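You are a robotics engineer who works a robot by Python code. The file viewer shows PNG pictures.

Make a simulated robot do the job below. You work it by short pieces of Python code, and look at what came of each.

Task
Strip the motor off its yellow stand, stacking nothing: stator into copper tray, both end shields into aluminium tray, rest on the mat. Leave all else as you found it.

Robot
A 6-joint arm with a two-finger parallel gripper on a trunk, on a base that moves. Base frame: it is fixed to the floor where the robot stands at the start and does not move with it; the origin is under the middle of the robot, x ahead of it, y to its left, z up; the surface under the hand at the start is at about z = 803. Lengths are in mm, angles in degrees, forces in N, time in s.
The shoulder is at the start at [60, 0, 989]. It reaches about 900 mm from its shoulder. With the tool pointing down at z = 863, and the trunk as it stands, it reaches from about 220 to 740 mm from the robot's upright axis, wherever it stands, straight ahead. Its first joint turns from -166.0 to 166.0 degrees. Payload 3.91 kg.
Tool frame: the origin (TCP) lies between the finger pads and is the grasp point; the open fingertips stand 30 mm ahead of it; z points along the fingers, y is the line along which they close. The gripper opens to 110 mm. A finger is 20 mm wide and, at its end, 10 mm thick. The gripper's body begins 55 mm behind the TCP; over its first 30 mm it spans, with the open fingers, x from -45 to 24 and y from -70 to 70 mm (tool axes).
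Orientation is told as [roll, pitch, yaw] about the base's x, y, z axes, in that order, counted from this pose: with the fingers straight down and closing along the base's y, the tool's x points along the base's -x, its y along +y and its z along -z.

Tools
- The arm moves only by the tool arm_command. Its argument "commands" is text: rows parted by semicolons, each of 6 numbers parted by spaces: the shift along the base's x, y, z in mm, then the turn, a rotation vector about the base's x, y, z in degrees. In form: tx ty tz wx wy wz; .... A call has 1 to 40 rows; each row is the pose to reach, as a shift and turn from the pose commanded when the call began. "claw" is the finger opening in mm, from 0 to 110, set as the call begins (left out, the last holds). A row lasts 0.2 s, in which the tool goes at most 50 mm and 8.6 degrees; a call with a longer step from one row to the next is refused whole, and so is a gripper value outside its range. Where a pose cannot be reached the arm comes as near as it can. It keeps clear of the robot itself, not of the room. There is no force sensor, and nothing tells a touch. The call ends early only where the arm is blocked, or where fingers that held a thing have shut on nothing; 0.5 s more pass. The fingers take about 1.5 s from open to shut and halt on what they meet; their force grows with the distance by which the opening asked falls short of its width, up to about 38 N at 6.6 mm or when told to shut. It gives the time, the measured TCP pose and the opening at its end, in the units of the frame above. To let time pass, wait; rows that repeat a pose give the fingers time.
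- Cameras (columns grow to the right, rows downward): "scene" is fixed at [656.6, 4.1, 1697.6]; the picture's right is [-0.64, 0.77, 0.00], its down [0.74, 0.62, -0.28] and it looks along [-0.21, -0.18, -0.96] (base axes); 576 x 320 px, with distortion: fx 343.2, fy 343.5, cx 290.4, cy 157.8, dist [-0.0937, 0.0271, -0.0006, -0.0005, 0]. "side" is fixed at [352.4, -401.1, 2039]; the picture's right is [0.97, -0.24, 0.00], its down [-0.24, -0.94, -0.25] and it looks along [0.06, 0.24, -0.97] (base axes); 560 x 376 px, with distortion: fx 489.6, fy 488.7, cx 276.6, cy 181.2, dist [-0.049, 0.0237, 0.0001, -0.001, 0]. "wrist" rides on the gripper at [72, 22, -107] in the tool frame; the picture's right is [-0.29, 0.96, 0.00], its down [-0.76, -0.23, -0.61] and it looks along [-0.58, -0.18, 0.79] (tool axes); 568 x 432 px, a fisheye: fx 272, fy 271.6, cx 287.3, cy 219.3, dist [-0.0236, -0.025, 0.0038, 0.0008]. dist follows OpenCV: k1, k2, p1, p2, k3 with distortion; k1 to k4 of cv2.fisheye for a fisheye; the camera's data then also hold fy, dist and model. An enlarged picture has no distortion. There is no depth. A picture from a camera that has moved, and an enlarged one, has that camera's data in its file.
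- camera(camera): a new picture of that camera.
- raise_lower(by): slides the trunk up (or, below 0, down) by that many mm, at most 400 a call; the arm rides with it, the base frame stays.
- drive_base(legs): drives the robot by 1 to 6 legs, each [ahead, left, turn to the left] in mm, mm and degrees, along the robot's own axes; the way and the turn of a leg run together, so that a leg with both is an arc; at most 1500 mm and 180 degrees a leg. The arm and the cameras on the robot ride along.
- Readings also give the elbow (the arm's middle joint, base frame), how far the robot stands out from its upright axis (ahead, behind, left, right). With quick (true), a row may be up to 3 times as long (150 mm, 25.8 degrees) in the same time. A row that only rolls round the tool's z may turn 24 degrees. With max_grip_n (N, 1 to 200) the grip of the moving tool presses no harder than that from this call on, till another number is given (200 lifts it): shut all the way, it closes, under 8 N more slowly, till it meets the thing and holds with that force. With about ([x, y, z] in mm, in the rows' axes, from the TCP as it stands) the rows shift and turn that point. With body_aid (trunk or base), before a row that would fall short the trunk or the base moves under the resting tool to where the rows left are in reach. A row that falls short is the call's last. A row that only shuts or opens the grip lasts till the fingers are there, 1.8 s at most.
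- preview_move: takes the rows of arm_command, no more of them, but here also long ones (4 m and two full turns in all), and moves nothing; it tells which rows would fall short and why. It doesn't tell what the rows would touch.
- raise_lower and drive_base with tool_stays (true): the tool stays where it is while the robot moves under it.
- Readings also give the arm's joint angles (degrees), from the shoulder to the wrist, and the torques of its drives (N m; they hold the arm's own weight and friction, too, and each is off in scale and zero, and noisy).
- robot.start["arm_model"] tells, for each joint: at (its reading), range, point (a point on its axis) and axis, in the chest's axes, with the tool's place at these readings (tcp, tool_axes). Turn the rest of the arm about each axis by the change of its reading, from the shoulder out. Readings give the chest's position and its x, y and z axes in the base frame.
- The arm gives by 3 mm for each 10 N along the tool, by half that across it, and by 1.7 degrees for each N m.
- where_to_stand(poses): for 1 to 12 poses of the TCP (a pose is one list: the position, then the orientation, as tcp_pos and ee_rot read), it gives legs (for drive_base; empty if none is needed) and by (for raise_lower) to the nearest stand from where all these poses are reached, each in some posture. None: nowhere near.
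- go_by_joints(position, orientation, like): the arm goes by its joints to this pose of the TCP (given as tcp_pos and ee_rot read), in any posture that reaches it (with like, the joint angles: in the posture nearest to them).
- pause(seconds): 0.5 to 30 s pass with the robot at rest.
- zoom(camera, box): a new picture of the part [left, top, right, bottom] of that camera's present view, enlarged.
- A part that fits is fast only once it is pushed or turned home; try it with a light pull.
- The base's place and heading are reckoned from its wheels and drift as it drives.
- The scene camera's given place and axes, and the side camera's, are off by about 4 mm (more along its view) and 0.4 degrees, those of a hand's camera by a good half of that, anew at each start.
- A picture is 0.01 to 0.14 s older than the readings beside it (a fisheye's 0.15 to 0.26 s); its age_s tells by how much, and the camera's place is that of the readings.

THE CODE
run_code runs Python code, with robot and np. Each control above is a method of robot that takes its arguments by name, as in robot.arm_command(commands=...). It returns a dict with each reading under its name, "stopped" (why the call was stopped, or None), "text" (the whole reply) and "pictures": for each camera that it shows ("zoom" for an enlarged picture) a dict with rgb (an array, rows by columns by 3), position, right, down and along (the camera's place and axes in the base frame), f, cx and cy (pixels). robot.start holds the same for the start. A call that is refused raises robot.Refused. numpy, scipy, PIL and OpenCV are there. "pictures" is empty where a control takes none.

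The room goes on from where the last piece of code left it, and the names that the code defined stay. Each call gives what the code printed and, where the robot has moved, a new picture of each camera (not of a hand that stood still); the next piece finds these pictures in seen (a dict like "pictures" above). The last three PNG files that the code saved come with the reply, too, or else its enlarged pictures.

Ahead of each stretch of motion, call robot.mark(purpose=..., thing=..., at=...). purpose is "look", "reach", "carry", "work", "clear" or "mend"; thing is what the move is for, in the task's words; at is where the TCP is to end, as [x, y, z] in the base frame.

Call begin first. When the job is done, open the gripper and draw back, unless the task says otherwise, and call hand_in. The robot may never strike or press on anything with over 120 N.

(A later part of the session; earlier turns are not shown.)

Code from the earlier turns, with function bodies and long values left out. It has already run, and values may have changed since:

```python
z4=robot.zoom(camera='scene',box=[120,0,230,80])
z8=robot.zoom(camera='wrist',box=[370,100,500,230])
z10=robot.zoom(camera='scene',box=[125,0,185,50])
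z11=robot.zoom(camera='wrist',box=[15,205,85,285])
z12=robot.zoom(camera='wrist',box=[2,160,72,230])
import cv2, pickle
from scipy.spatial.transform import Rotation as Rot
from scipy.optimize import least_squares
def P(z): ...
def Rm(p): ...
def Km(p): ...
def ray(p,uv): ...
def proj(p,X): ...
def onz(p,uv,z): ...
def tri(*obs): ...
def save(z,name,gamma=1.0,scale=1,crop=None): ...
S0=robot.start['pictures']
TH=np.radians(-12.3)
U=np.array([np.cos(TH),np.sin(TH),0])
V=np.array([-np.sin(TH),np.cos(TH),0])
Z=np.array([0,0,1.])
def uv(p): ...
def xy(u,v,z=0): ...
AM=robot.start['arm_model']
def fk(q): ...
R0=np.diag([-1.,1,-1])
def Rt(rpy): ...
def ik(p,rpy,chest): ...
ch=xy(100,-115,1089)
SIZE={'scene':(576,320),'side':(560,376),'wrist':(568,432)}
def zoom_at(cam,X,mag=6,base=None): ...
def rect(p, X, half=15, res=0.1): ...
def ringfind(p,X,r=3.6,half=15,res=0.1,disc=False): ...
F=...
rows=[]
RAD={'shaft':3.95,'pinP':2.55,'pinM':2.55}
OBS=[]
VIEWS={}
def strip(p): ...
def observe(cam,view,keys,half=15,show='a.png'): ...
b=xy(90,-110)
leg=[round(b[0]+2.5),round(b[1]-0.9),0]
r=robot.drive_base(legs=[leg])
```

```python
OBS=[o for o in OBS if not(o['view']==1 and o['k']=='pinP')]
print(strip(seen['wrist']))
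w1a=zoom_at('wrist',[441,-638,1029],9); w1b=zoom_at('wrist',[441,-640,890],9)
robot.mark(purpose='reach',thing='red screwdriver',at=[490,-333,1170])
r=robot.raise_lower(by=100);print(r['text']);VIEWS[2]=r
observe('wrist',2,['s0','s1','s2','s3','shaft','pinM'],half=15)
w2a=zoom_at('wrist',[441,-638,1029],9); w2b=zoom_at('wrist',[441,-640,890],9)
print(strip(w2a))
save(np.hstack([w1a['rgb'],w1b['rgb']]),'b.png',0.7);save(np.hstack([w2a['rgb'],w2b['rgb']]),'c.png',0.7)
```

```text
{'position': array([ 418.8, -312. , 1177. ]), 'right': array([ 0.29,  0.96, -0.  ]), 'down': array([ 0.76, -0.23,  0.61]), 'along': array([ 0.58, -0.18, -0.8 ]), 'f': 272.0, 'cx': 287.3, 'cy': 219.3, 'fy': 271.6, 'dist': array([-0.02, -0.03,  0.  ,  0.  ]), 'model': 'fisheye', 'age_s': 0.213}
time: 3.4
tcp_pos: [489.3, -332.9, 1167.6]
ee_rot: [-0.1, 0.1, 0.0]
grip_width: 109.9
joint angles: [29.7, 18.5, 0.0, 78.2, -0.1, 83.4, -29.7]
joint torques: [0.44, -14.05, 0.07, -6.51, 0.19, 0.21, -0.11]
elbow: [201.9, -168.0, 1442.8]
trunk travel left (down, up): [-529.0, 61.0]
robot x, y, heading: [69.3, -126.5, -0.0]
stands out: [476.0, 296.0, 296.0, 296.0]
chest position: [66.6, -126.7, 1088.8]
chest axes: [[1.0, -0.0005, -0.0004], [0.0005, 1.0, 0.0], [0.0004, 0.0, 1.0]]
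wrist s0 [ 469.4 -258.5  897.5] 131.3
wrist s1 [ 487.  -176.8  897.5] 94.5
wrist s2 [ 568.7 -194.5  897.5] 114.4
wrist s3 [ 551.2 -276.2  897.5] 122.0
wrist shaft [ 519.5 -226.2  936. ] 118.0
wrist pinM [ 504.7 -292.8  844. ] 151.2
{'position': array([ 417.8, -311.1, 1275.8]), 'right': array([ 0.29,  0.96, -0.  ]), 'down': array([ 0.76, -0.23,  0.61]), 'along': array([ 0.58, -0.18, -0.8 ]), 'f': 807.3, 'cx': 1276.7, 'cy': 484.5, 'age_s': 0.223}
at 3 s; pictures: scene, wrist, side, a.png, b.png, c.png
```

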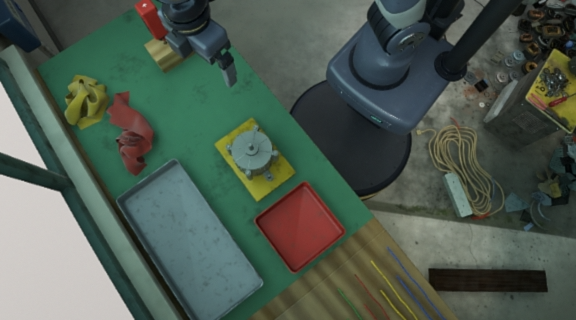

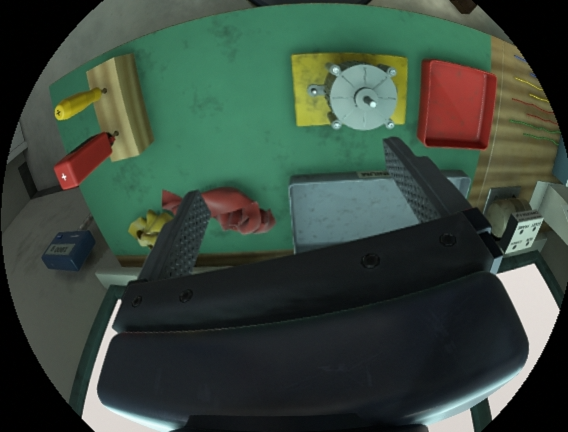

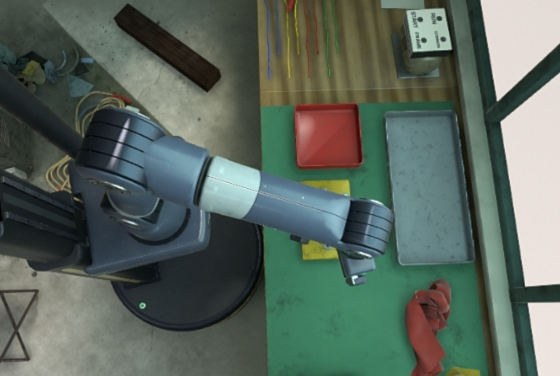

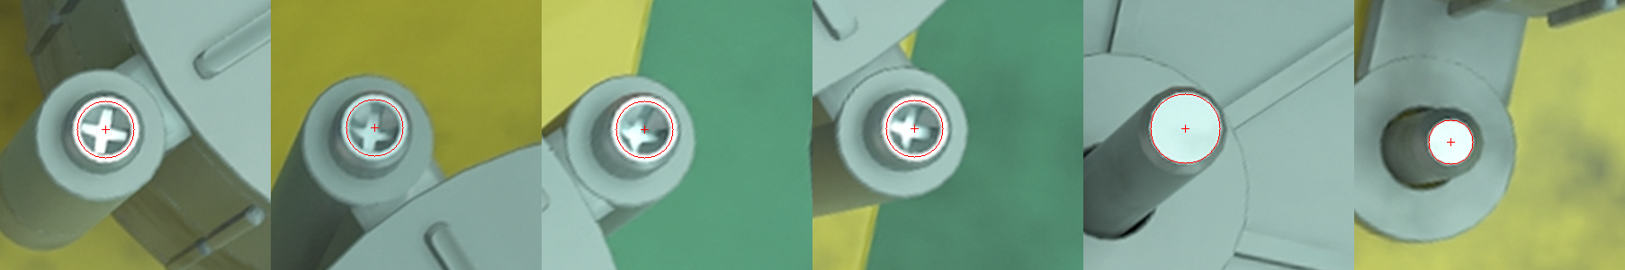

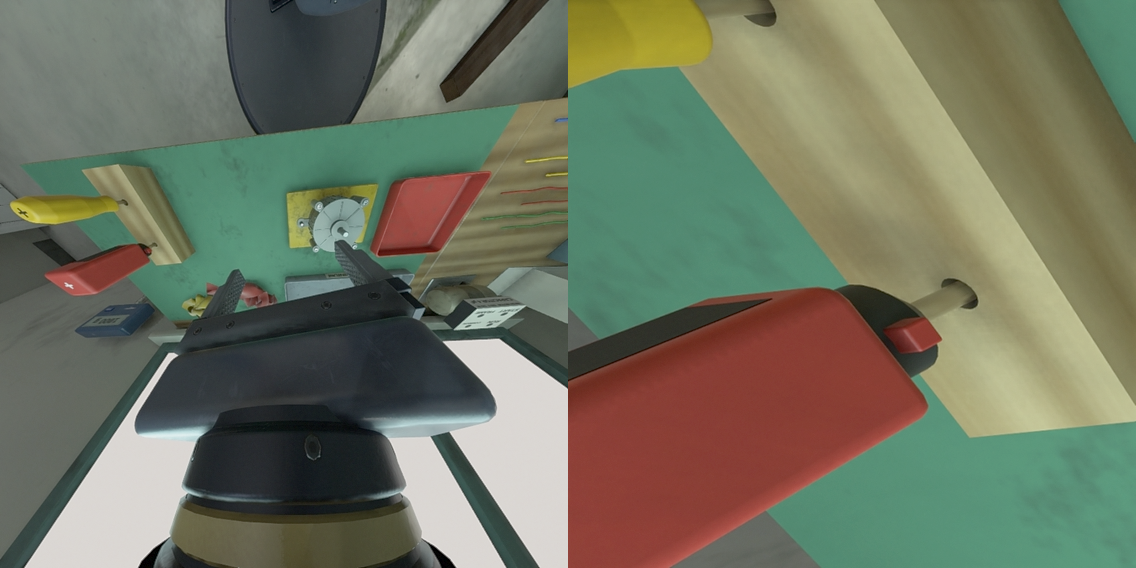

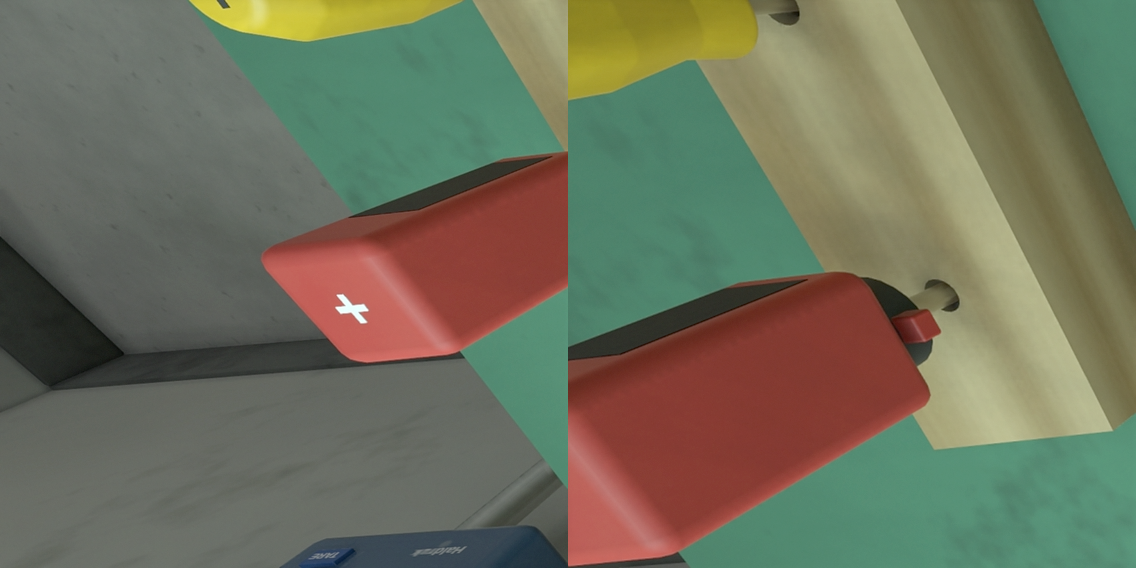

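```python
print('top',tri((z11,(140,378)),(w2a,(351.5,308.5)),(w1a,(68.5,285.5))))
print('hole',tri((z11,(482,151)),(w2b,(942-568,296)),(w1b,(960-568,294))))
print('pad',tri((z11,(153,287)),(w2a,(349,217))),tri((z11,(365,187)),(w2b,(808-568,280)),(w1b,(772-568,299))))
print('yellow top',tri((z12,(63,543)),(w1a,(22,211))))
CMD={'p':np.array([489.6,-333.0,1168.6]),'R':Rot.identity()}
LOG=[]
def RY(y): return Rot.from_euler('z',y,degrees=True) if np.isscalar(y) else (y if isinstance(y,Rot) else Rot.from_euler('xyz',y,degrees=True))
def send(poses,**kw):
    rows=[np.r_[np.array(p)-CMD['p'],(R*CMD['R'].inv()).as_rotvec(degrees=True)] for p,R in poses]
    txt='; '.join(' '.join('%.2f'%x for x in r) for r in rows)
    if kw.pop('preview',False): return robot.preview_move(commands=txt)
    r=robot.arm_command(commands=txt,**kw)
    CMD['p']=np.array(poses[-1][0],float);CMD['R']=poses[-1][1]
    LOG.append((CMD['p'].copy(),CMD['R'],{k:v for k,v in r.items() if k!='pictures'}))
    print('rows',len(rows),'cmd',CMD['p'],'tcp',r['tcp_pos'],r['ee_rot'],'grip',r['grip_width'],'tq',r['joint torques'],'trunk',r['trunk travel left (down, up)'],'t',r['time'],'STOP' if r['stopped'] else '',r['stopped'] or '')
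    if r['stopped']: print(r['text'])
    return r
def plan(wps,yaw=None,vmax=45,acc=16,rad=35,turn=(0,1),vend=None):
    pts=[CMD['p']]+[np.array(w,float) for w in wps];d=[pts[0]]
    for i in range(1,len(pts)-1):
        a,b,c=pts[i-1],pts[i],pts[i+1];la,lc=np.linalg.norm(b-a),np.linalg.norm(c-b)
        rr=rad[i-1] if np.ndim(rad) else rad
        p0=b+(a-b)/la*min(rr,la*(0.5 if i>1 else 0.9));p1=b+(c-b)/lc*min(rr,lc*(0.5 if i<len(pts)-2 else 0.9))
        d+=[(1-t)**2*p0+2*t*(1-t)*b+t*t*p1 for t in np.linspace(0,1,12)]
    d=np.array(d+[pts[-1]]);s=np.r_[0,np.cumsum(np.linalg.norm(np.diff(d,axis=0),axis=1))];L=s[-1]
    R1=CMD['R'] if yaw is None else RY(yaw);rv=(R1*CMD['R'].inv()).as_rotvec(degrees=True);ang=np.linalg.norm(rv)
    dec=vend or acc
    for n in range(1,41):
        k=np.arange(n);w=np.minimum(np.minimum((k+1)*acc,dec+(n-1-k)*min(acc,2*dec)),vmax).astype(float)
        if w.sum()<L: continue
        f=np.cumsum(w)/w.sum();g=np.clip((f-turn[0])/(turn[1]-turn[0]),0,1)
        if ang*np.diff(np.r_[0,g]).max()<=8.3: break
    return [(np.array([np.interp(fi*L,s,d[:,j]) for j in range(3)]),Rot.from_rotvec(rv*gi,degrees=True)*CMD['R']) for fi,gi in zip(f,g)]
def go(wps,yaw=None,vmax=45,acc=16,rad=35,turn=(0,1),vend=None,**kw): return send(plan(wps,yaw,vmax,acc,rad,turn,vend),**kw)
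print(go([[441,-620,1125],[440,-638,1085]],77.7,preview=True)['text'])
```

```text
top (array([ 439.73, -634.46, 1031.  ]), array([0.44, 0.51, 0.75]))
hole (array([ 439.67, -633.72,  875.59]), array([0.56, 0.53, 0.83]))
pad (array([ 416.48, -642.64, 1000.57]), array([0.4, 0.4])) (array([ 421.57, -617.47,  937.44]), array([0.55, 0.54, 0.81]))
yellow top (array([ 354.88, -610.77, 1004.45]), array([0.03, 0.03]))
every row is in reach
at 3 s; pictures: scene, wrist, side
```

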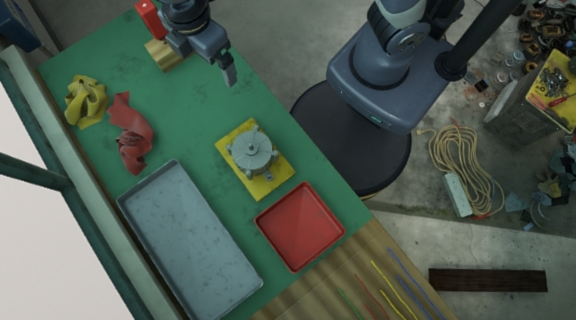

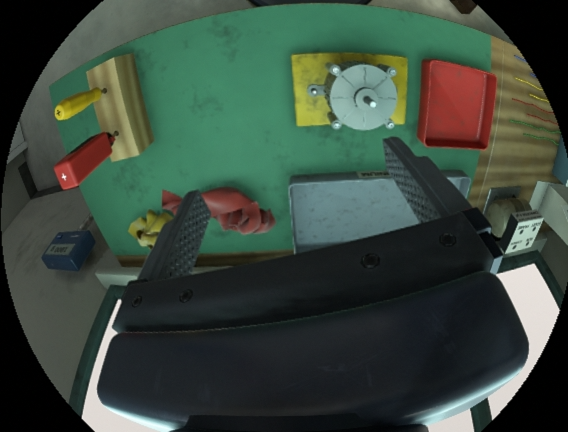

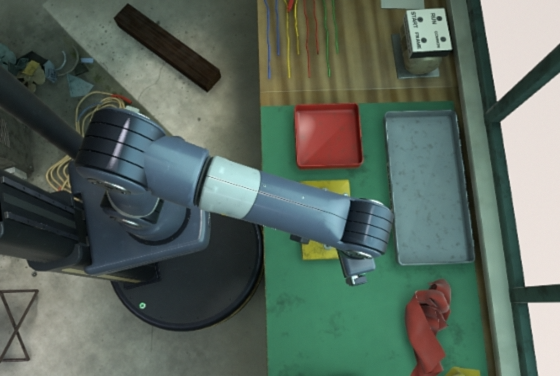

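```python
robot.mark(purpose='reach',thing='red screwdriver',at=[440,-635,988])
r=go([[441,-630,1125],[440.5,-635,1080]],77.7,claw=70,rad=45,turn=(0,0.92));VIEWS[3]=r
print(strip(r['pictures']['wrist']))
w3a=zoom_at('wrist',[440,-635,1020],4.5); w3b=zoom_at('wrist',[440,-635,890],6); w3c=zoom_at('wrist',[410,-630,875],2.2)
```

```text
rows 13 cmd [ 440.5 -635.  1080. ] tcp [441.4, -633.6, 1080.5] [0.0, 0.0, 77.5] grip 69.7 tq [0.54, -24.11, -0.05, -6.24, 0.16, -0.01, -0.14] trunk [-529.0, 61.0] t 7.1  
Traceback (most recent call last):
  File "code13", line 3, in <module>
    print(strip(r['pictures']['wrist']))
                ~~~~~~~~~~~~~^^^^^^^^^
KeyError: 'wrist'
at 7 s; pictures: scene, wrist, side
```

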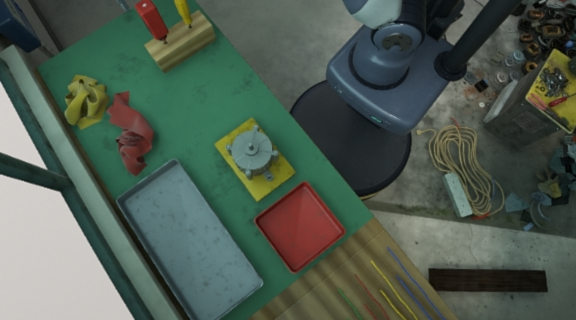

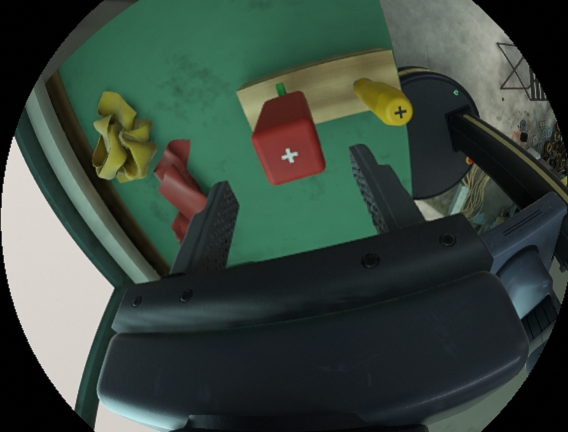

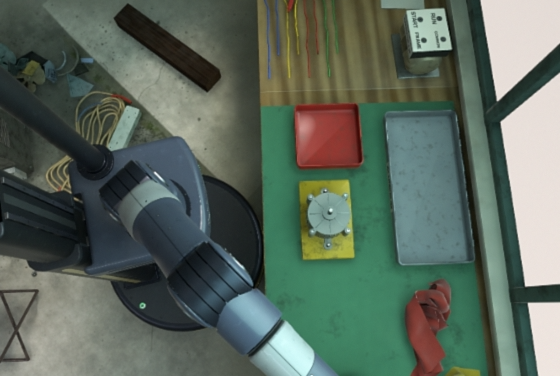

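```python
print(strip(seen['wrist']))
w3a=zoom_at('wrist',[440,-635,1020],4.5); w3b=zoom_at('wrist',[436,-655,910],9); w3c=zoom_at('wrist',[410,-630,875],2.6)
```

```text
{'position': array([ 403.4, -700.9, 1188.3]), 'right': array([-0.87,  0.49,  0.  ]), 'down': array([0.39, 0.69, 0.61]), 'along': array([ 0.3 ,  0.53, -0.79]), 'f': 272.0, 'cx': 287.3, 'cy': 219.3, 'fy': 271.6, 'dist': array([-0.02, -0.03,  0.  ,  0.  ]), 'model': 'fisheye', 'age_s': 0.204}
at 7 s; pictures: 096_zoom.png, 098_zoom.png, 100_zoom.png
```

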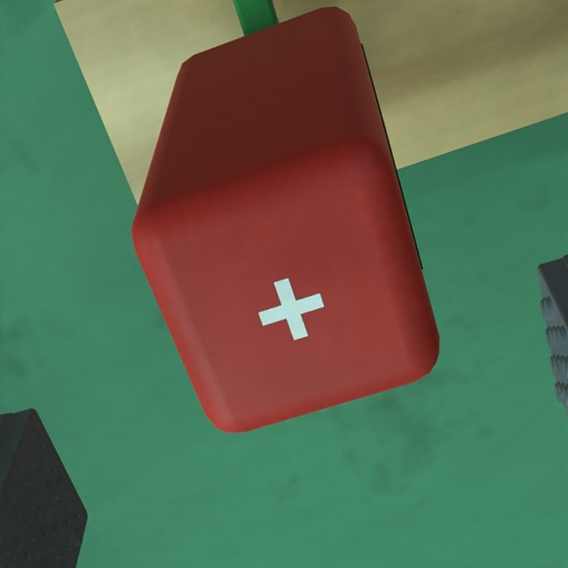

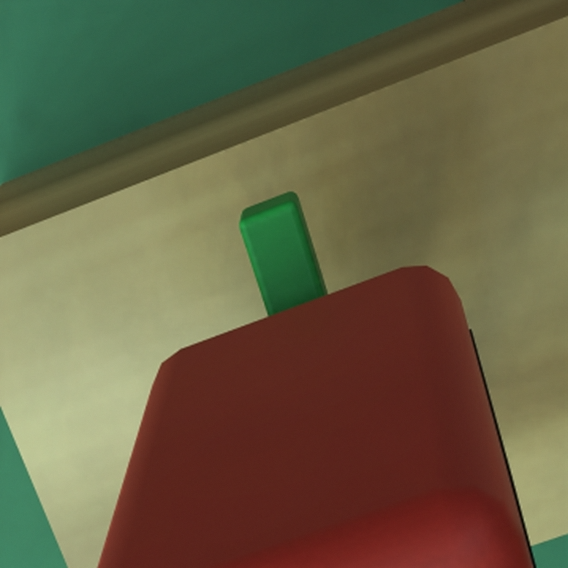

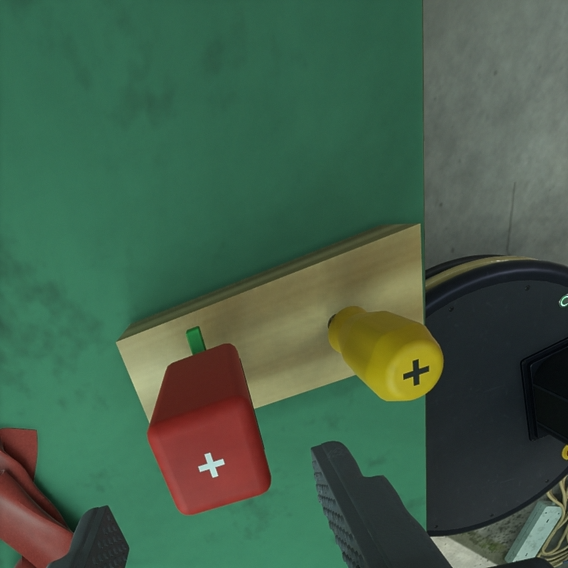

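```python
print('top',tri((z11,(140,378)),(w2a,(351.5,308.5)),(w1a,(68.5,285.5)),(w3a,(291.5,308.5))), onz(w3a,(291.5,308.5),1031))
print('ytop',tri((z12,(63,543)),(w1a,(22,211)),(w3c,(416,372))))
print('block corner +u+v / -u -v',onz(w3c,(116,341),875),onz(w3c,(420,224),875))
print('green',onz(w3b,(270,208),914), uv(onz(w3b,(270,208),914)-onz(w3a,(291.5,308.5),1031)))
def toolcam(p,r):
    R=Rt(r['ee_rot']);return R.T@(p['position']-np.array(r['tcp_pos'])),Rm(p)@R
np.set_printoptions(precision=4)
for p,rr in [(S0['wrist'],robot.start),(w1a,VIEWS[1]),(w2a,VIEWS[2]),(w3a,VIEWS[3])]:
    a,b=toolcam(p,rr);print(a,b.ravel())
np.set_printoptions(precision=2)
def tool2w(x): return CMD['p']+CMD['R'].as_matrix()@R0@np.array(x,float)
f3a=zoom_at('wrist',tool2w([0,-37,15]),6);f3b=zoom_at('wrist',tool2w([0,37,15]),6)
save(np.hstack([f3a['rgb'],f3b['rgb']]),'a.png',0.55,1.5)
im=rect(w3a,onz(w3a,(291.5,308.5),1031),30,0.1);save(im,'b.png',0.7)
```

```text
top (array([ 439.28, -637.39, 1029.38]), array([1.11, 0.66, 1.4 , 2.37])) [ 436.54 -638.49 1031.  ]
ytop (array([ 353.38, -620.28,  999.97]), array([1.68, 0.99, 1.22]))
block corner +u+v / -u -v [ 481.54 -680.88  875.  ] [ 297.63 -644.87  875.  ]
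green [ 431.25 -666.97  914.  ] [   0.9   -28.95 -117.  ]
[  72.1886   20.4115 -108.01  ] [-0.2878  0.9577 -0.0009 -0.7607 -0.2292 -0.6073 -0.5819 -0.1741  0.7944]
[  70.9863   20.6138 -106.7124] [-0.2912  0.9567  0.0008 -0.7606 -0.231  -0.6067 -0.5802 -0.1773  0.7949]
[  71.6887   21.6113 -108.1129] [-0.29    0.957  -0.0012 -0.7606 -0.2312 -0.6067 -0.5809 -0.175   0.795 ]
[  73.9294   22.5329 -107.8   ] [-0.2915  0.9566 -0.001  -0.7575 -0.2315 -0.6104 -0.5841 -0.1772  0.7921]
at 7 s; pictures: a.png, b.png
```

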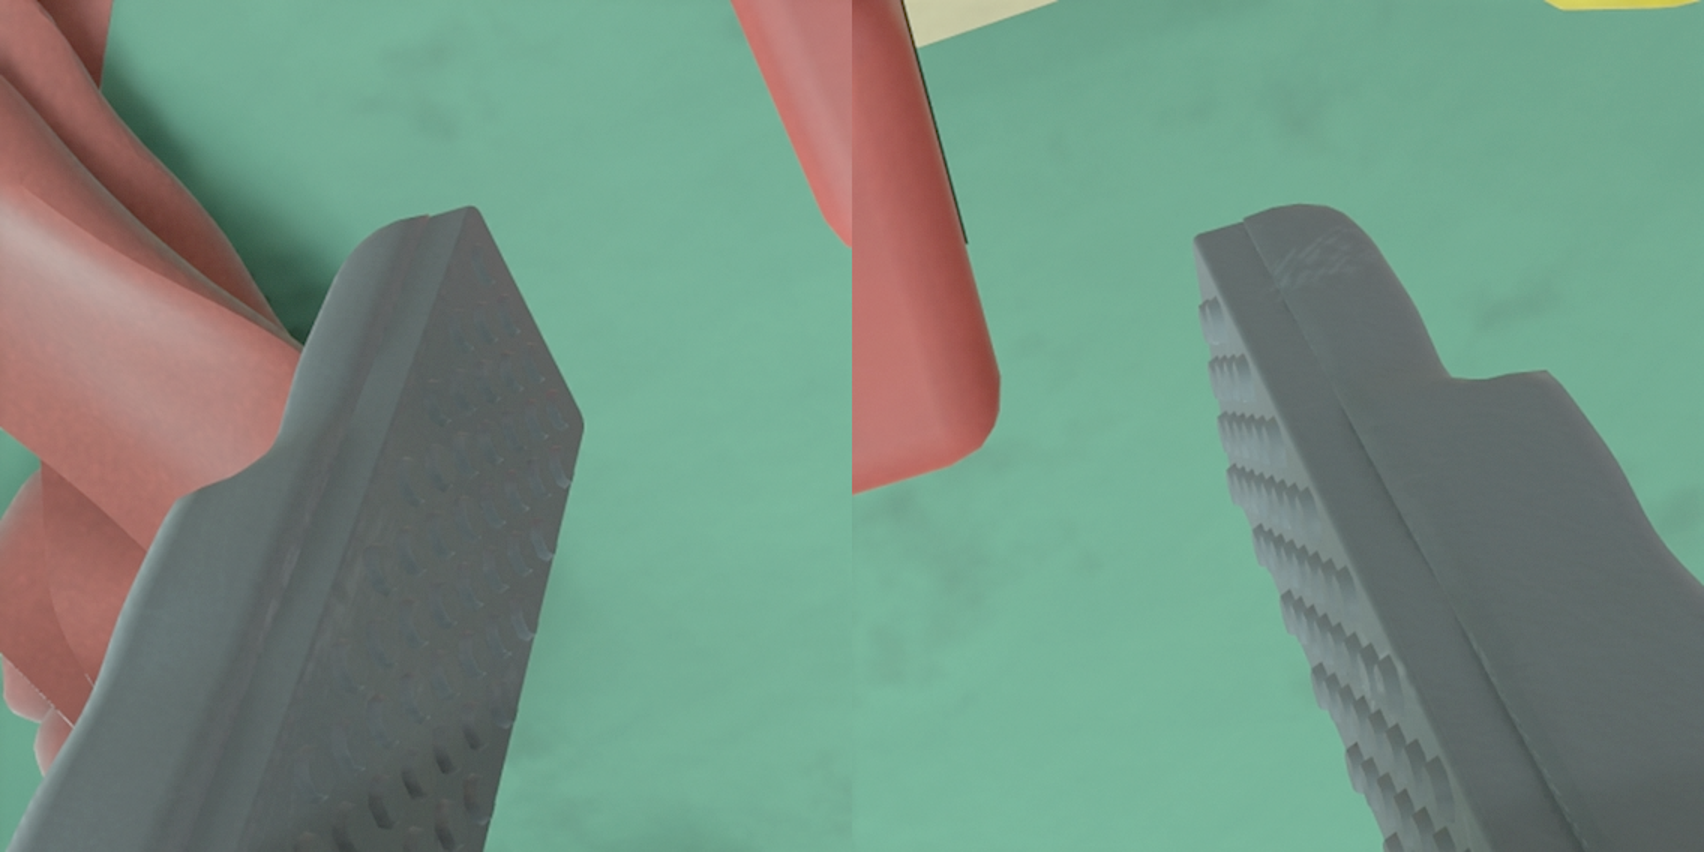

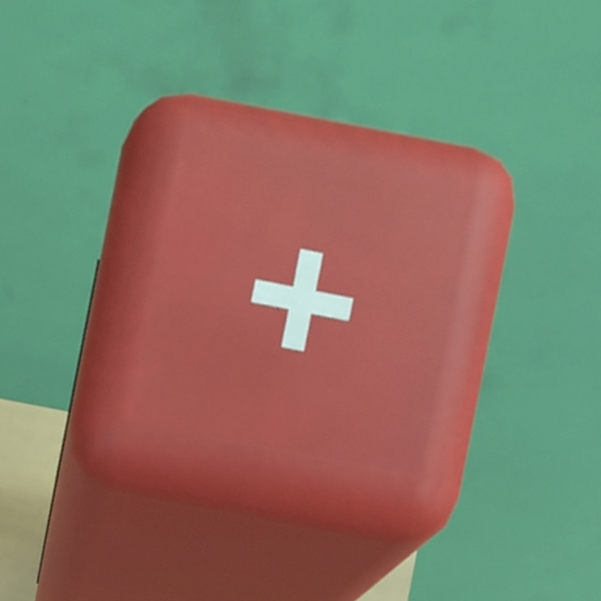

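```python
HE_p=np.array([72,21.7,-107.3]);_R=np.mean([toolcam(p,rr)[1] for p,rr in [(S0['wrist'],robot.start),(w1a,VIEWS[1]),(w2a,VIEWS[2]),(w3a,VIEWS[3])]],0);u_,s_,v_=np.linalg.svd(_R);HE_R=u_@v_
def intool(p,dp=np.zeros(3),dr=np.zeros(3)):
    q=dict(P(p));R=HE_R@Rot.from_rotvec(dr,degrees=True).as_matrix().T
    q.update(position=HE_p+dp,right=R[0],down=R[1],along=R[2]);return q
FING=[(f3a,(472/1.5,205/1.5),1,-1,69.85),(f3a,(585/1.5,422/1.5),-1,-1,69.85),(f3b,(343/1.5,235/1.5),1,1,69.85),(P(z8),(43,272),1,1,110),(P(z8),(49,351),-1,1,110)]
for p,q,a,b,o in FING: print(onz(intool(p),q,30))
for i,rr in [(0,robot.start),(1,VIEWS[1]),(2,VIEWS[2]),(3,VIEWS[3])]:
    T=fk(rr['joint angles']);C=np.array(rr['chest axes']).T
    print(i,C@T[:3,3],rr['chest position'],C@T[:3,3]+rr['chest position'],rr['tcp_pos'],Rot.from_matrix(C@T[:3,:3]@R0).as_euler('xyz',degrees=True),rr['ee_rot'])
for p in (S0['wrist'],w1a,w2a,w3a):
    R=Rm(p).T@HE_R;print(p['position']-R@HE_p,Rot.from_matrix(R@R0).as_euler('xyz',degrees=True))
```

```text
[  9.28 -34.12  30.  ]
[-10.07 -33.78  30.  ]
[ 9.53 38.09 30.  ]
[ 9.76 57.99 30.  ]
[-9.1  58.03 30.  ]
0 [ 421.65 -206.61   80.87] [1.3, 0.1, 989.2] [ 422.95 -206.51 1070.07] [422.9, -205.9, 1068.7] [0.05 0.08 0.09] [-0.1, 0.1, 0.0]
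1 [ 421.8  -207.37   81.4 ] [67.8, -126.1, 988.6] [ 489.6  -333.47 1070.  ] [489.6, -332.8, 1070.2] [-0.09  0.05 -0.02] [-0.1, 0.1, 0.0]
2 [ 421.37 -207.13   80.87] [66.6, -126.7, 1088.8] [ 487.97 -333.83 1169.67] [489.3, -332.9, 1167.6] [-0.04  0.13 -0.02] [-0.1, 0.1, 0.0]
3 [ 371.96 -507.82   -5.93] [66.7, -126.8, 1088.6] [ 438.66 -634.62 1082.67] [441.4, -633.6, 1080.5] [-0.06 -0.11 77.36] [0.0, 0.0, 77.5]
[ 422.72 -206.96 1069.37] [-0.07  0.12  0.14]
[ 490.41 -334.07 1069.51] [-0.15  0.2  -0.07]
[ 489.49 -332.87 1168.31] [-0.04  0.16  0.01]
[ 440.4  -635.03 1081.25] [-0.03 -0.19 77.42]
at 7 s; pictures: none, as the robot has not moved
```

```python
def add(cam,view,k,p,q,X=None,sig=1.5):
    OBS.append(dict(cam=cam,view=view,k=k,p=strip(P(p)),q=np.array(q,float),sig=sig))
    if X is not None: F[k]=X
add('wrist',0,'top',z11,(140,378),[439,-637,1029]);add('wrist',2,'top',w2a,(351.5,308.5));add('wrist',1,'top',w1a,(68.5,285.5),sig=1);add('wrist',3,'top',w3a,(291,308.5));add('scene',0,'top',z10,(220.5,36.5))
add('wrist',0,'hole',z11,(482,151),[440,-637,872]);add('wrist',2,'hole',w2b,(374,296));add('wrist',1,'hole',w1b,(392,294));add('scene',0,'hole',z10,(358.5,273.5))
add('wrist',0,'ytop',z12,(63,543),[353,-620,1000]);add('wrist',1,'ytop',w1a,(22,211));add('wrist',3,'ytop',w3c,(416,372),sig=1)
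add('wrist',3,'bc1',w3c,(116,341),[482,-681,872],1);add('scene',0,'bc1',z10,(224,284))
add('wrist',3,'bc2',w3c,(420,224),[298,-645,872],1);add('scene',0,'bc2',z10,(557,74));add('wrist',0,'bc2',z12,(150,443));add('wrist',1,'bc2',w1a,(82,169))
add('wrist',1,'bc3',w1b,(402,437),[497,-617,872]);add('wrist',2,'bc3',w2b,(366,449));add('wrist',0,'bc3',z11,(494,220));add('scene',0,'bc3',z4,(222,243))
POSE={}
def setpose(view,r,p):
    R=Rm(p).T@HE_R;p1=p['position']-R@HE_p
    Rr=Rot.from_matrix([R,Rt(r['ee_rot'])]).mean().as_matrix()
    POSE[view]=((p1+np.array(r['tcp_pos']))/2,Rr)
for i,rr,p in [(0,robot.start,S0['wrist']),(1,VIEWS[1],w1a),(2,VIEWS[2],w2a),(3,VIEWS[3],w3a)]: setpose(i,rr,p)
CAL=dict(he=np.zeros(6),scene=np.zeros(6),side=np.zeros(6),v={})
def rv(x): return Rot.from_rotvec(x,degrees=True).as_matrix()
def cal(p,cam,view=None,C=None):
    C=C or CAL;q=dict(P(p))
    if cam=='wrist':
        t,R=POSE[view];d=C['v'].get(view,np.zeros(6));R=rv(d[3:])@R;t=t+d[:3]
        Rc=HE_R@rv(C['he'][3:]).T@R.T;pos=t+R@(HE_p+C['he'][:3])
    else:
        d=C[cam];Rc=Rm(q)@rv(d[3:]).T;pos=q['position']+d[:3]
    q.update(position=pos,right=Rc[0],down=Rc[1],along=Rc[2]);return q
def BA(verbose=True):
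    keys=sorted({o['k'] for o in OBS});views=sorted({o['view'] for o in OBS if o['cam']=='wrist'})
    def un(x):
        C=dict(he=x[:6],scene=x[6:12],side=x[12:18],v={v:x[20+6*i:26+6*i] for i,v in enumerate(views)});n=20+6*len(views)
        return C,x[18:20],{k:x[n+3*i:n+3*i+3] for i,k in enumerate(keys)}
    def res(x):
        C,fg,X=un(x);r=[C['he']/np.r_[[2]*3,[.22]*3],C['scene']/np.r_[4,4,7,[.4]*3],C['side']/np.r_[4,4,7,[.4]*3],[(fg[0]-9.7)/.5,(fg[1]-1)/.5]]
        for v in views: r.append(C['v'][v]/(np.r_[[.5]*3,[.07]*3] if v else np.r_[1.5,1.5,.5,.07,.07,.2]))
        for p,q,a,b,o in FING: r.append((proj(intool(p,C['he'][:3],C['he'][3:]),[a*fg[0],b*(o/2+fg[1]),30])[0]-q)/(p['f']/160*.3))
        for o in OBS: r.append((proj(cal(o['p'],o['cam'],o['view'],C),X[o['k']])[0]-o['q'])/o.get('sig',0.8))
        zs=np.array([X['s%d'%i][2] for i in range(4)]);r.append((zs-zs.mean())/.1)
        zs=np.array([X[k][2] for k in('hole','bc1','bc2','bc3')]);r.append((zs-zs.mean())/.3)
        return np.concatenate(r)
    x0=np.r_[np.zeros(18),9.7,1,np.zeros(6*len(views)),np.concatenate([F[k] for k in keys])]
    s=least_squares(res,x0,loss='soft_l1',f_scale=2,max_nfev=15);C,fg,X=un(s.x);CAL.update(C)
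    sd_=np.sqrt(np.diag(np.linalg.pinv(s.jac.T@s.jac)));Cs,_,Xs=un(sd_)
    for k in X: F[k]=X[k]
    if verbose:
        print('cost',s.cost,len(s.fun),len(x0),'he',C['he'],'\nscene',C['scene'],'side',C['side'],fg)
        for v in views: print(v,C['v'][v])
        for k in X: print(k,X[k],Xs[k])
BA()
```

```text
cost 623.5042617485641 166 83 he [ 0.68 -2.07  0.32 -0.24 -0.35  0.31] 
scene [ 0.36  1.08  0.84  0.2   0.09 -0.05] side [-0.03 -0.03 -0.06 -0.13  0.2  -0.31] [9.46 1.32]
0 [ 1.68 -0.02  0.3   0.04 -0.03 -0.02]
1 [ 0.2   1.12  0.13  0.13 -0.02  0.02]
2 [ 0.43 -0.13  0.1   0.03 -0.04 -0.04]
3 [-0.36 -0.23  0.06 -0.05  0.03  0.04]
bc1 [ 482.61 -680.51  871.95] [0.91 0.96 1.51]
bc2 [ 298.2  -643.84  871.83] [1.01 1.02 1.49]
bc3 [ 497.1  -618.43  872.63] [2.52 3.86 1.56]
hole [ 440.07 -636.01  871.7 ] [0.76 1.15 1.51]
pinM [ 507.65 -293.47  843.62] [0.84 0.67 1.69]
pinP [ 536.94 -161.2   844.06] [1.14 0.97 2.17]
s0 [ 472.12 -259.4   897.37] [0.76 0.64 1.5 ]
s1 [ 490.28 -177.54  897.4 ] [0.86 0.85 1.5 ]
s2 [ 572.26 -195.64  897.43] [0.99 0.82 1.51]
s3 [ 554.   -277.56  897.39] [0.87 0.64 1.5 ]
shaft [ 522.21 -227.53  936.28] [0.82 0.68 1.4 ]
top [ 438.91 -637.03 1028.11] [0.6  0.67 1.05]
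ytop [ 353.68 -619.57  999.49] [0.77 0.87 1.33]
at 7 s; pictures: none, as the robot has not moved
```

```python
def BA(verbose=True,show=None):
    keys=sorted({o['k'] for o in OBS});views=sorted({o['view'] for o in OBS if o['cam']=='wrist'})
    nq=np.array([[(o['q'][0]-o['p']['cx'])/o['p']['f'],(o['q'][1]-o['p']['cy'])/o['p']['f']] for o in OBS]);wt=np.array([o['p']['f']/o.get('sig',0.8) for o in OBS])[:,None]
    cid=[o['view'] if o['cam']=='wrist' else o['cam'] for o in OBS];FR={c:Rm(S0[c]) for c in('scene','side')}
    def un(x):
        C=dict(he=x[:6],scene=x[6:12],side=x[12:18],v={v:x[20+6*i:26+6*i] for i,v in enumerate(views)});n=20+6*len(views)
        return C,x[18:20],{k:x[n+3*i:n+3*i+3] for i,k in enumerate(keys)}
    def res(x,obs=False):
        C,fg,X=un(x);r=[C['he']/np.r_[[2]*3,[.22]*3],C['scene']/np.r_[4,4,7,[.4]*3],C['side']/np.r_[4,4,7,[.4]*3],[(fg[0]-9.7)/.5,(fg[1]-1)/.5]]
        HR=HE_R@rv(C['he'][3:]).T;Hp=HE_p+C['he'][:3];cams={c:(FR[c]@rv(C[c][3:]).T,S0[c]['position']+C[c][:3]) for c in FR}
        for v in views:
            d=C['v'][v];r.append(d/(np.r_[[.5]*3,[.07]*3] if v else np.r_[1.5,1.5,.5,.07,.07,.2]));R=rv(d[3:])@POSE[v][1];cams[v]=(HR@R.T,POSE[v][0]+d[:3]+R@Hp)
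        for p,q,a,b,o in FING:
            c=HR@(np.array([a*fg[0],b*(o/2+fg[1]),30])-Hp);r.append((c[:2]/c[2]*p['f']+[p['cx'],p['cy']]-q)/(p['f']/160*.3))
        c=np.array([cams[i][0]@(X[o['k']]-cams[i][1]) for i,o in zip(cid,OBS)]);e=(c[:,:2]/c[:,2:]-nq)*wt
        if obs: return e
        r.append(e.ravel())
        zs=np.array([X['s%d'%i][2] for i in range(4)]);r.append((zs-zs.mean())/.1)
        zs=np.array([X[k][2] for k in('hole','bc1','bc2','bc3')]);r.append((zs-zs.mean())/.3)
        return np.concatenate(r)
    x0=np.r_[np.zeros(18),9.7,1,np.zeros(6*len(views)),np.concatenate([F[k] for k in keys])]
    s=least_squares(res,x0,method='lm');C,fg,X=un(s.x);CAL.update(C)
    sd_=np.sqrt(np.diag(np.linalg.pinv(s.jac.T@s.jac)));Cs,_,Xs=un(sd_)
    for k in X: F[k]=X[k]
    if verbose:
        print('cost',s.cost,len(s.fun),len(x0),'he',C['he'],'\nscene',C['scene'],'side',C['side'],fg)
        for v in views: print(v,C['v'][v])
        for k in show or X: print(k,X[k],Xs[k])
        for o,e in zip(OBS,res(s.x,True)):
            if abs(e).max()>2.5: print('big',o['cam'],o['view'],o['k'],e)
BA()
```

```text
cost 1048.2823987397674 166 83 he [-0.06 -3.03 -0.39 -0.45  0.08  0.11] 
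scene [-5.01 19.54 -5.8  -1.18  0.05  0.26] side [ 1.27 -1.42 -8.82 -0.03  0.33 -0.17] [9.55 1.08]
0 [ 1.17 -1.22  0.95 -0.09 -0.01 -0.05]
1 [-0.25  0.98 -0.17  0.09  0.03  0.05]
2 [ 0.52 -0.95 -0.82  0.06 -0.03 -0.02]
3 [-0.35 -0.17  0.11 -0.03 -0.   -0.02]
bc1 [ 481.62 -682.49  879.14] [0.79 0.84 1.3 ]
bc2 [ 298.95 -645.29  878.78] [0.89 0.88 1.29]
bc3 [ 480.39 -664.13  879.28] [0.71 1.06 1.32]
hole [ 438.85 -630.53  878.73] [0.67 0.94 1.31]
pinM [ 504.27 -293.63  846.5 ] [0.75 0.54 1.55]
pinP [ 533.08 -162.34  846.57] [1.05 0.84 2.04]
s0 [ 469.46 -259.98  899.83] [0.69 0.53 1.39]
s1 [ 487.23 -178.65  899.84] [0.78 0.74 1.39]
s2 [ 568.28 -196.46  899.82] [0.89 0.7  1.39]
s3 [ 550.47 -277.7   899.79] [0.79 0.52 1.39]
shaft [ 519.26 -228.24  938.26] [0.74 0.58 1.31]
top [ 438.93 -637.66 1028.38] [0.54 0.61 0.97]
ytop [ 353.48 -619.93  999.03] [0.72 0.8  1.2 ]
big scene 0 shaft [-2.95 -1.23]
big wrist 2 top [-3.59  1.95]
big scene 0 top [-0.05  7.21]
big wrist 1 hole [-3.66  2.56]
big scene 0 hole [7.25 8.46]
big scene 0 bc2 [-0.16  3.65]
big wrist 0 bc2 [-4.45  2.33]
big wrist 1 bc2 [-3.43  1.41]
big wrist 1 bc3 [ 5.56 -4.38]
big wrist 2 bc3 [ 8.58 -5.85]
big wrist 0 bc3 [ 3.36 -1.25]
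big scene 0 bc3 [-20.93 -33.1 ]
at 7 s; pictures: none, as the robot has not moved
```

```python
for o in OBS:
    if o['k']=='bc3' and o['cam']=='wrist': o['k']='bc1'
add('wrist',2,'bc3',w2b,(1112-568,430.5),[497,-617,872])
BA()
```

```text
cost 11.090178574182 168 83 he [ 0.26 -2.2   0.34 -0.12 -0.15  0.13] 
scene [-0.51 -0.44  8.38  0.45  0.07  0.1 ] side [-0.2  -0.59 -1.92 -0.19  0.22 -0.1 ] [9.55 0.98]
0 [ 0.78 -0.8  -0.09 -0.01  0.   -0.03]
1 [-0.23  0.63 -0.13  0.03 -0.    0.04]
2 [ 0.34 -0.52 -0.03 -0.02 -0.02 -0.02]
3 [-0.19 -0.01  0.21 -0.    0.01  0.  ]
bc1 [ 484.15 -680.46  873.16] [0.66 0.81 1.25]
bc2 [ 298.72 -643.8   873.17] [0.9  0.88 1.26]
bc3 [ 497.42 -612.4   873.2 ] [0.76 0.91 1.28]
hole [ 439.71 -636.49  873.19] [0.67 0.89 1.28]
pinM [ 506.35 -295.06  842.45] [0.74 0.54 1.53]
pinP [ 535.11 -162.48  842.72] [1.05 0.84 2.03]
s0 [ 470.91 -260.74  896.2 ] [0.68 0.53 1.37]
s1 [ 488.76 -178.74  896.19] [0.77 0.74 1.38]
s2 [ 570.72 -196.65  896.2 ] [0.88 0.71 1.38]
s3 [ 552.89 -278.64  896.19] [0.78 0.52 1.37]
shaft [ 520.91 -228.59  935.37] [0.74 0.58 1.29]
top [ 439.21 -637.57 1028.97] [0.54 0.61 0.96]
ytop [ 354.22 -619.97  999.73] [0.72 0.8  1.19]
at 7 s; pictures: none, as the robot has not moved
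```

```python
DRV=np.array([439.2,-637.8,981.]);DYAW=79.0
robot.mark(purpose='reach',thing='red screwdriver',at=list(DRV))
r=go([[439.2,-637.8,1055],DRV],DYAW,vmax=32,vend=8,turn=(0,.4))
def grip(w,n=1,**kw): return send([(CMD['p'],CMD['R'])]*n,claw=w,**kw)
r=grip(0)
```

```text
rows 5 cmd [ 439.2 -637.8  981. ] tcp [438.8, -638.8, 982.6] [0.2, -0.2, 78.7] grip 69.7 tq [0.34, -24.92, -0.02, -5.85, 0.15, 0.03, -0.09] trunk [-529.0, 61.0] t 8.3  
rows 1 cmd [ 439.2 -637.8  981. ] tcp [439.3, -639.0, 982.4] [-0.1, 0.0, 79.0] grip 41.9 tq [0.61, -24.39, -0.06, -6.11, 0.19, 0.14, -0.1] trunk [-529.0, 61.0] t 9.6
at 10 s; pictures: scene, wrist, side
```

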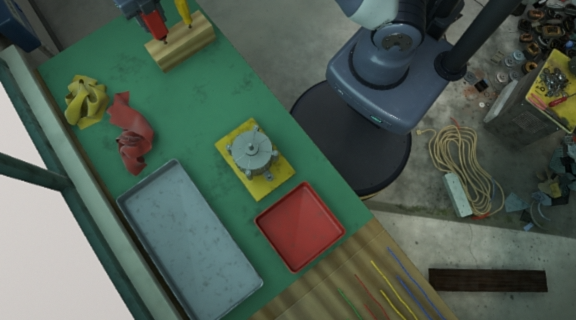

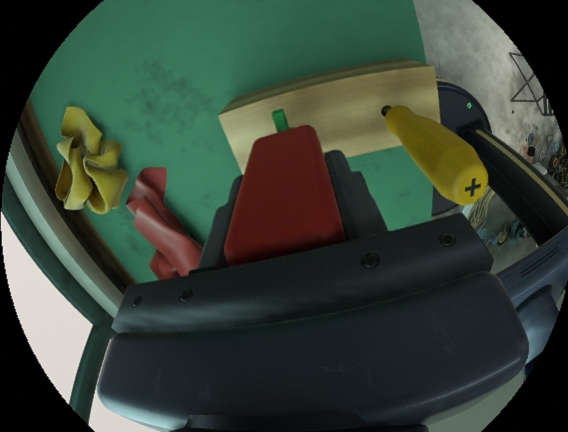

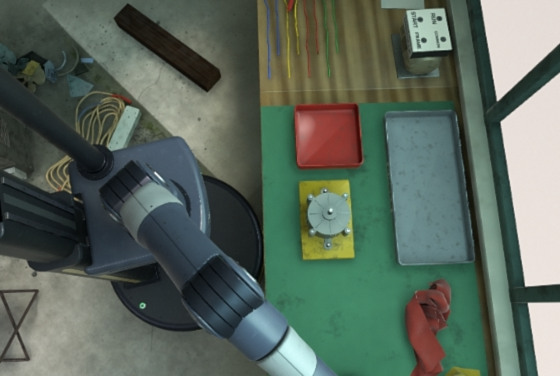

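```python
VIEWS[4]=r
w4a=zoom_at('wrist',[440,-650,900],5);w4c=zoom_at('wrist',[390,-650,875],2.2);s4=P(robot.zoom(camera='scene',box=[125,0,185,50]))
setpose(4,r,w4a)
robot.mark(purpose='carry',thing='red screwdriver',at=[471,-261,1100])
r=go([[DRV[0],DRV[1],1112],[471,-261,1100]],rad=45,acc=14)
VIEWS[5]=r
w5a=zoom_at('wrist',[471,-261,935],6);setpose(5,r,w5a)
s5=zoom_at('scene',[471,-261,960],5);d5=zoom_at('side',[471,-261,960],5)
save(np.hstack([w4a['rgb'],w4c['rgb'],w5a['rgb']]),'a.png',0.7);save(np.vstack([s4['rgb'],s5['rgb']]),'b.png',0.7,1.6);save(d5,'c.png',0.7,1.5)
```

```text
rows 14 cmd [ 471. -261. 1100.] tcp [469.8, -259.9, 1104.4] [-0.1, 0.0, 79.0] grip 41.9 tq [-0.04, -12.0, -0.01, -6.92, 0.12, 0.01, -0.08] trunk [-529.0, 61.0] t 13.6
at 14 s; pictures: scene, wrist, side, a.png, b.png, c.png
```

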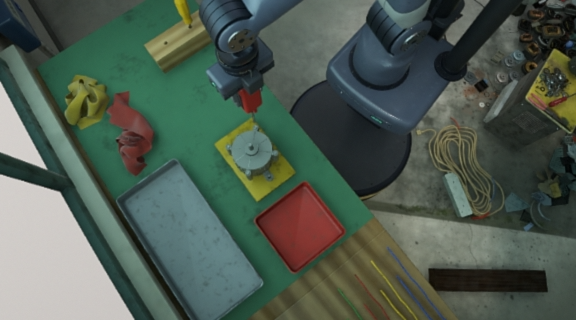

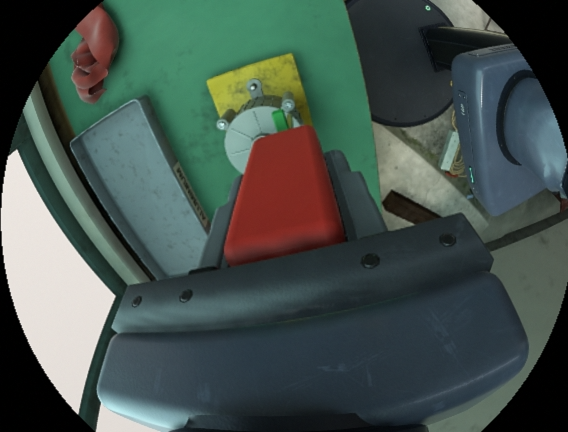

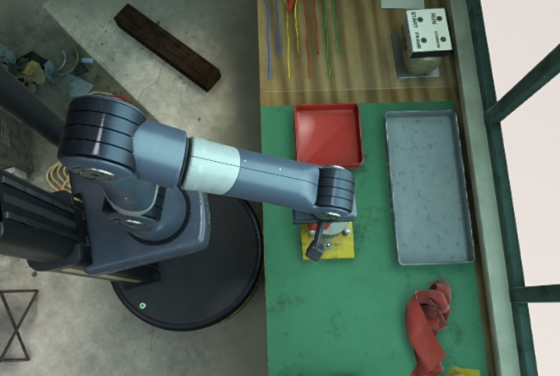

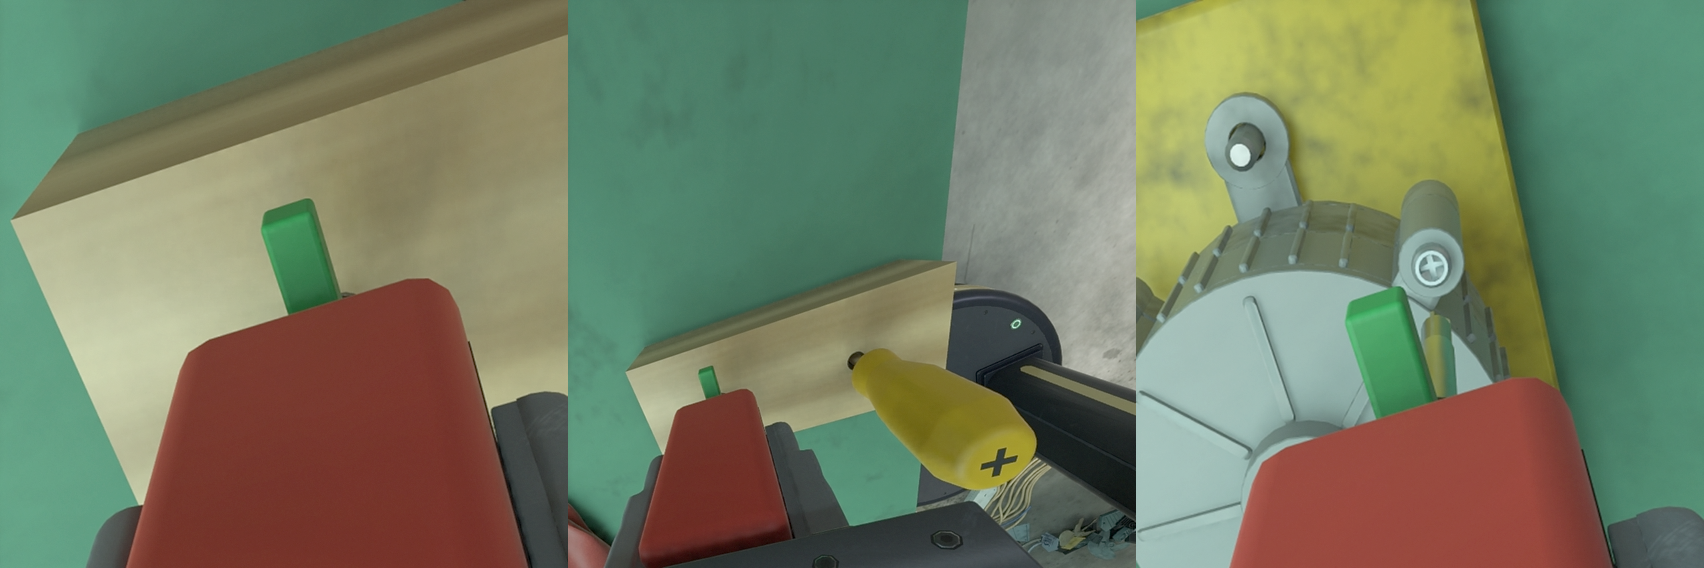

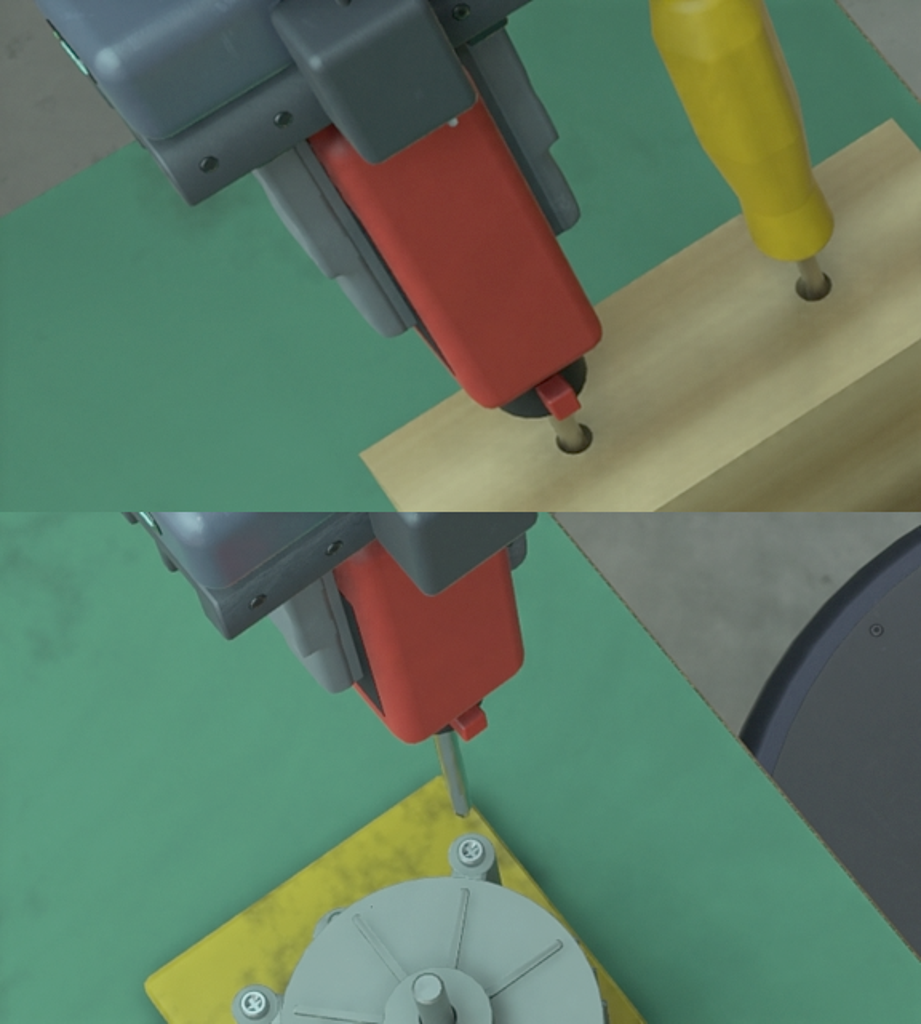

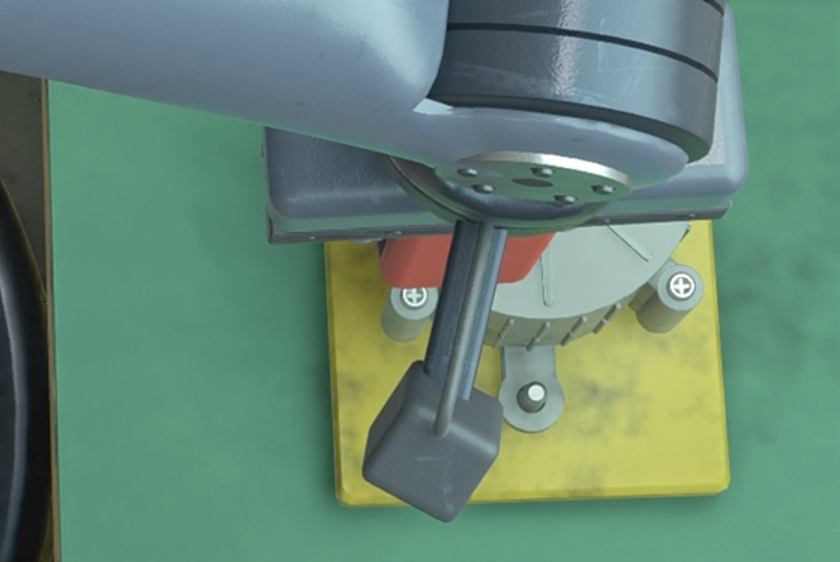

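```python
add('wrist',4,'bc1',w4a,(11,219));add('wrist',4,'bc2',w4c,(955.5-568,262),sig=1);add('wrist',4,'ytop',w4c,(998.5-568,462),sig=1)
observe('wrist',5,['s0','s3','pinM'],show=None)
BA();print(POSE[5][0])
w5t=zoom_at('wrist',[471,-261,935],12);s5t=zoom_at('scene',[471,-261,930],9)
save(w5t,'a.png',0.7,1.6);save(s5t,'b.png',0.7,2)
```

```text
wrist s0 [ 469.51 -259.54  896.2 ] 98.9
wrist s3 [ 551.69 -277.14  896.19] 125.2
wrist pinM [ 505.35 -293.76  842.45] 140.0
cost 13.465116497378567 192 95 he [ 0.52 -2.31 -0.35 -0.19 -0.1   0.12] 
scene [-0.41 -0.26 10.04  0.5   0.09  0.12] side [-0.41 -0.94 -0.24 -0.15  0.24 -0.11] [9.59 1.17]
0 [ 0.66 -0.43  0.05 -0.01 -0.01 -0.04]
1 [-0.26  0.79 -0.14  0.04 -0.01  0.04]
2 [ 0.38 -0.44  0.11 -0.02 -0.03 -0.03]
3 [-0.39 -0.22  0.07 -0.01  0.01  0.01]
4 [ 0.19  0.23  0.2   0.   -0.    0.  ]
5 [ 0.01 -0.3  -0.34 -0.02  0.01 -0.  ]
bc1 [ 483.79 -681.08  872.43] [0.48 0.54 0.99]
bc2 [ 297.81 -644.3   872.49] [0.65 0.64 1.02]
bc3 [ 497.13 -612.8   872.51] [0.65 0.81 1.05]
hole [ 439.27 -637.    872.51] [0.52 0.73 1.04]
pinM [ 506.   -294.55  842.55] [0.51 0.41 1.43]
pinP [ 534.83 -161.77  842.92] [0.88 0.72 1.93]
s0 [ 470.5  -260.23  896.5 ] [0.46 0.42 1.25]
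s1 [ 488.42 -178.11  896.49] [0.55 0.62 1.25]
s2 [ 570.48 -196.06  896.49] [0.68 0.59 1.25]
s3 [ 552.61 -278.18  896.47] [0.59 0.41 1.25]
shaft [ 520.62 -228.1   935.71] [0.55 0.48 1.17]
top [ 438.91 -637.94 1028.97] [0.45 0.53 0.83]
ytop [ 353.6  -620.34  999.52] [0.56 0.69 0.98]
[ 470.2  -259.65 1103.2 ]
at 14 s; pictures: a.png, b.png
```

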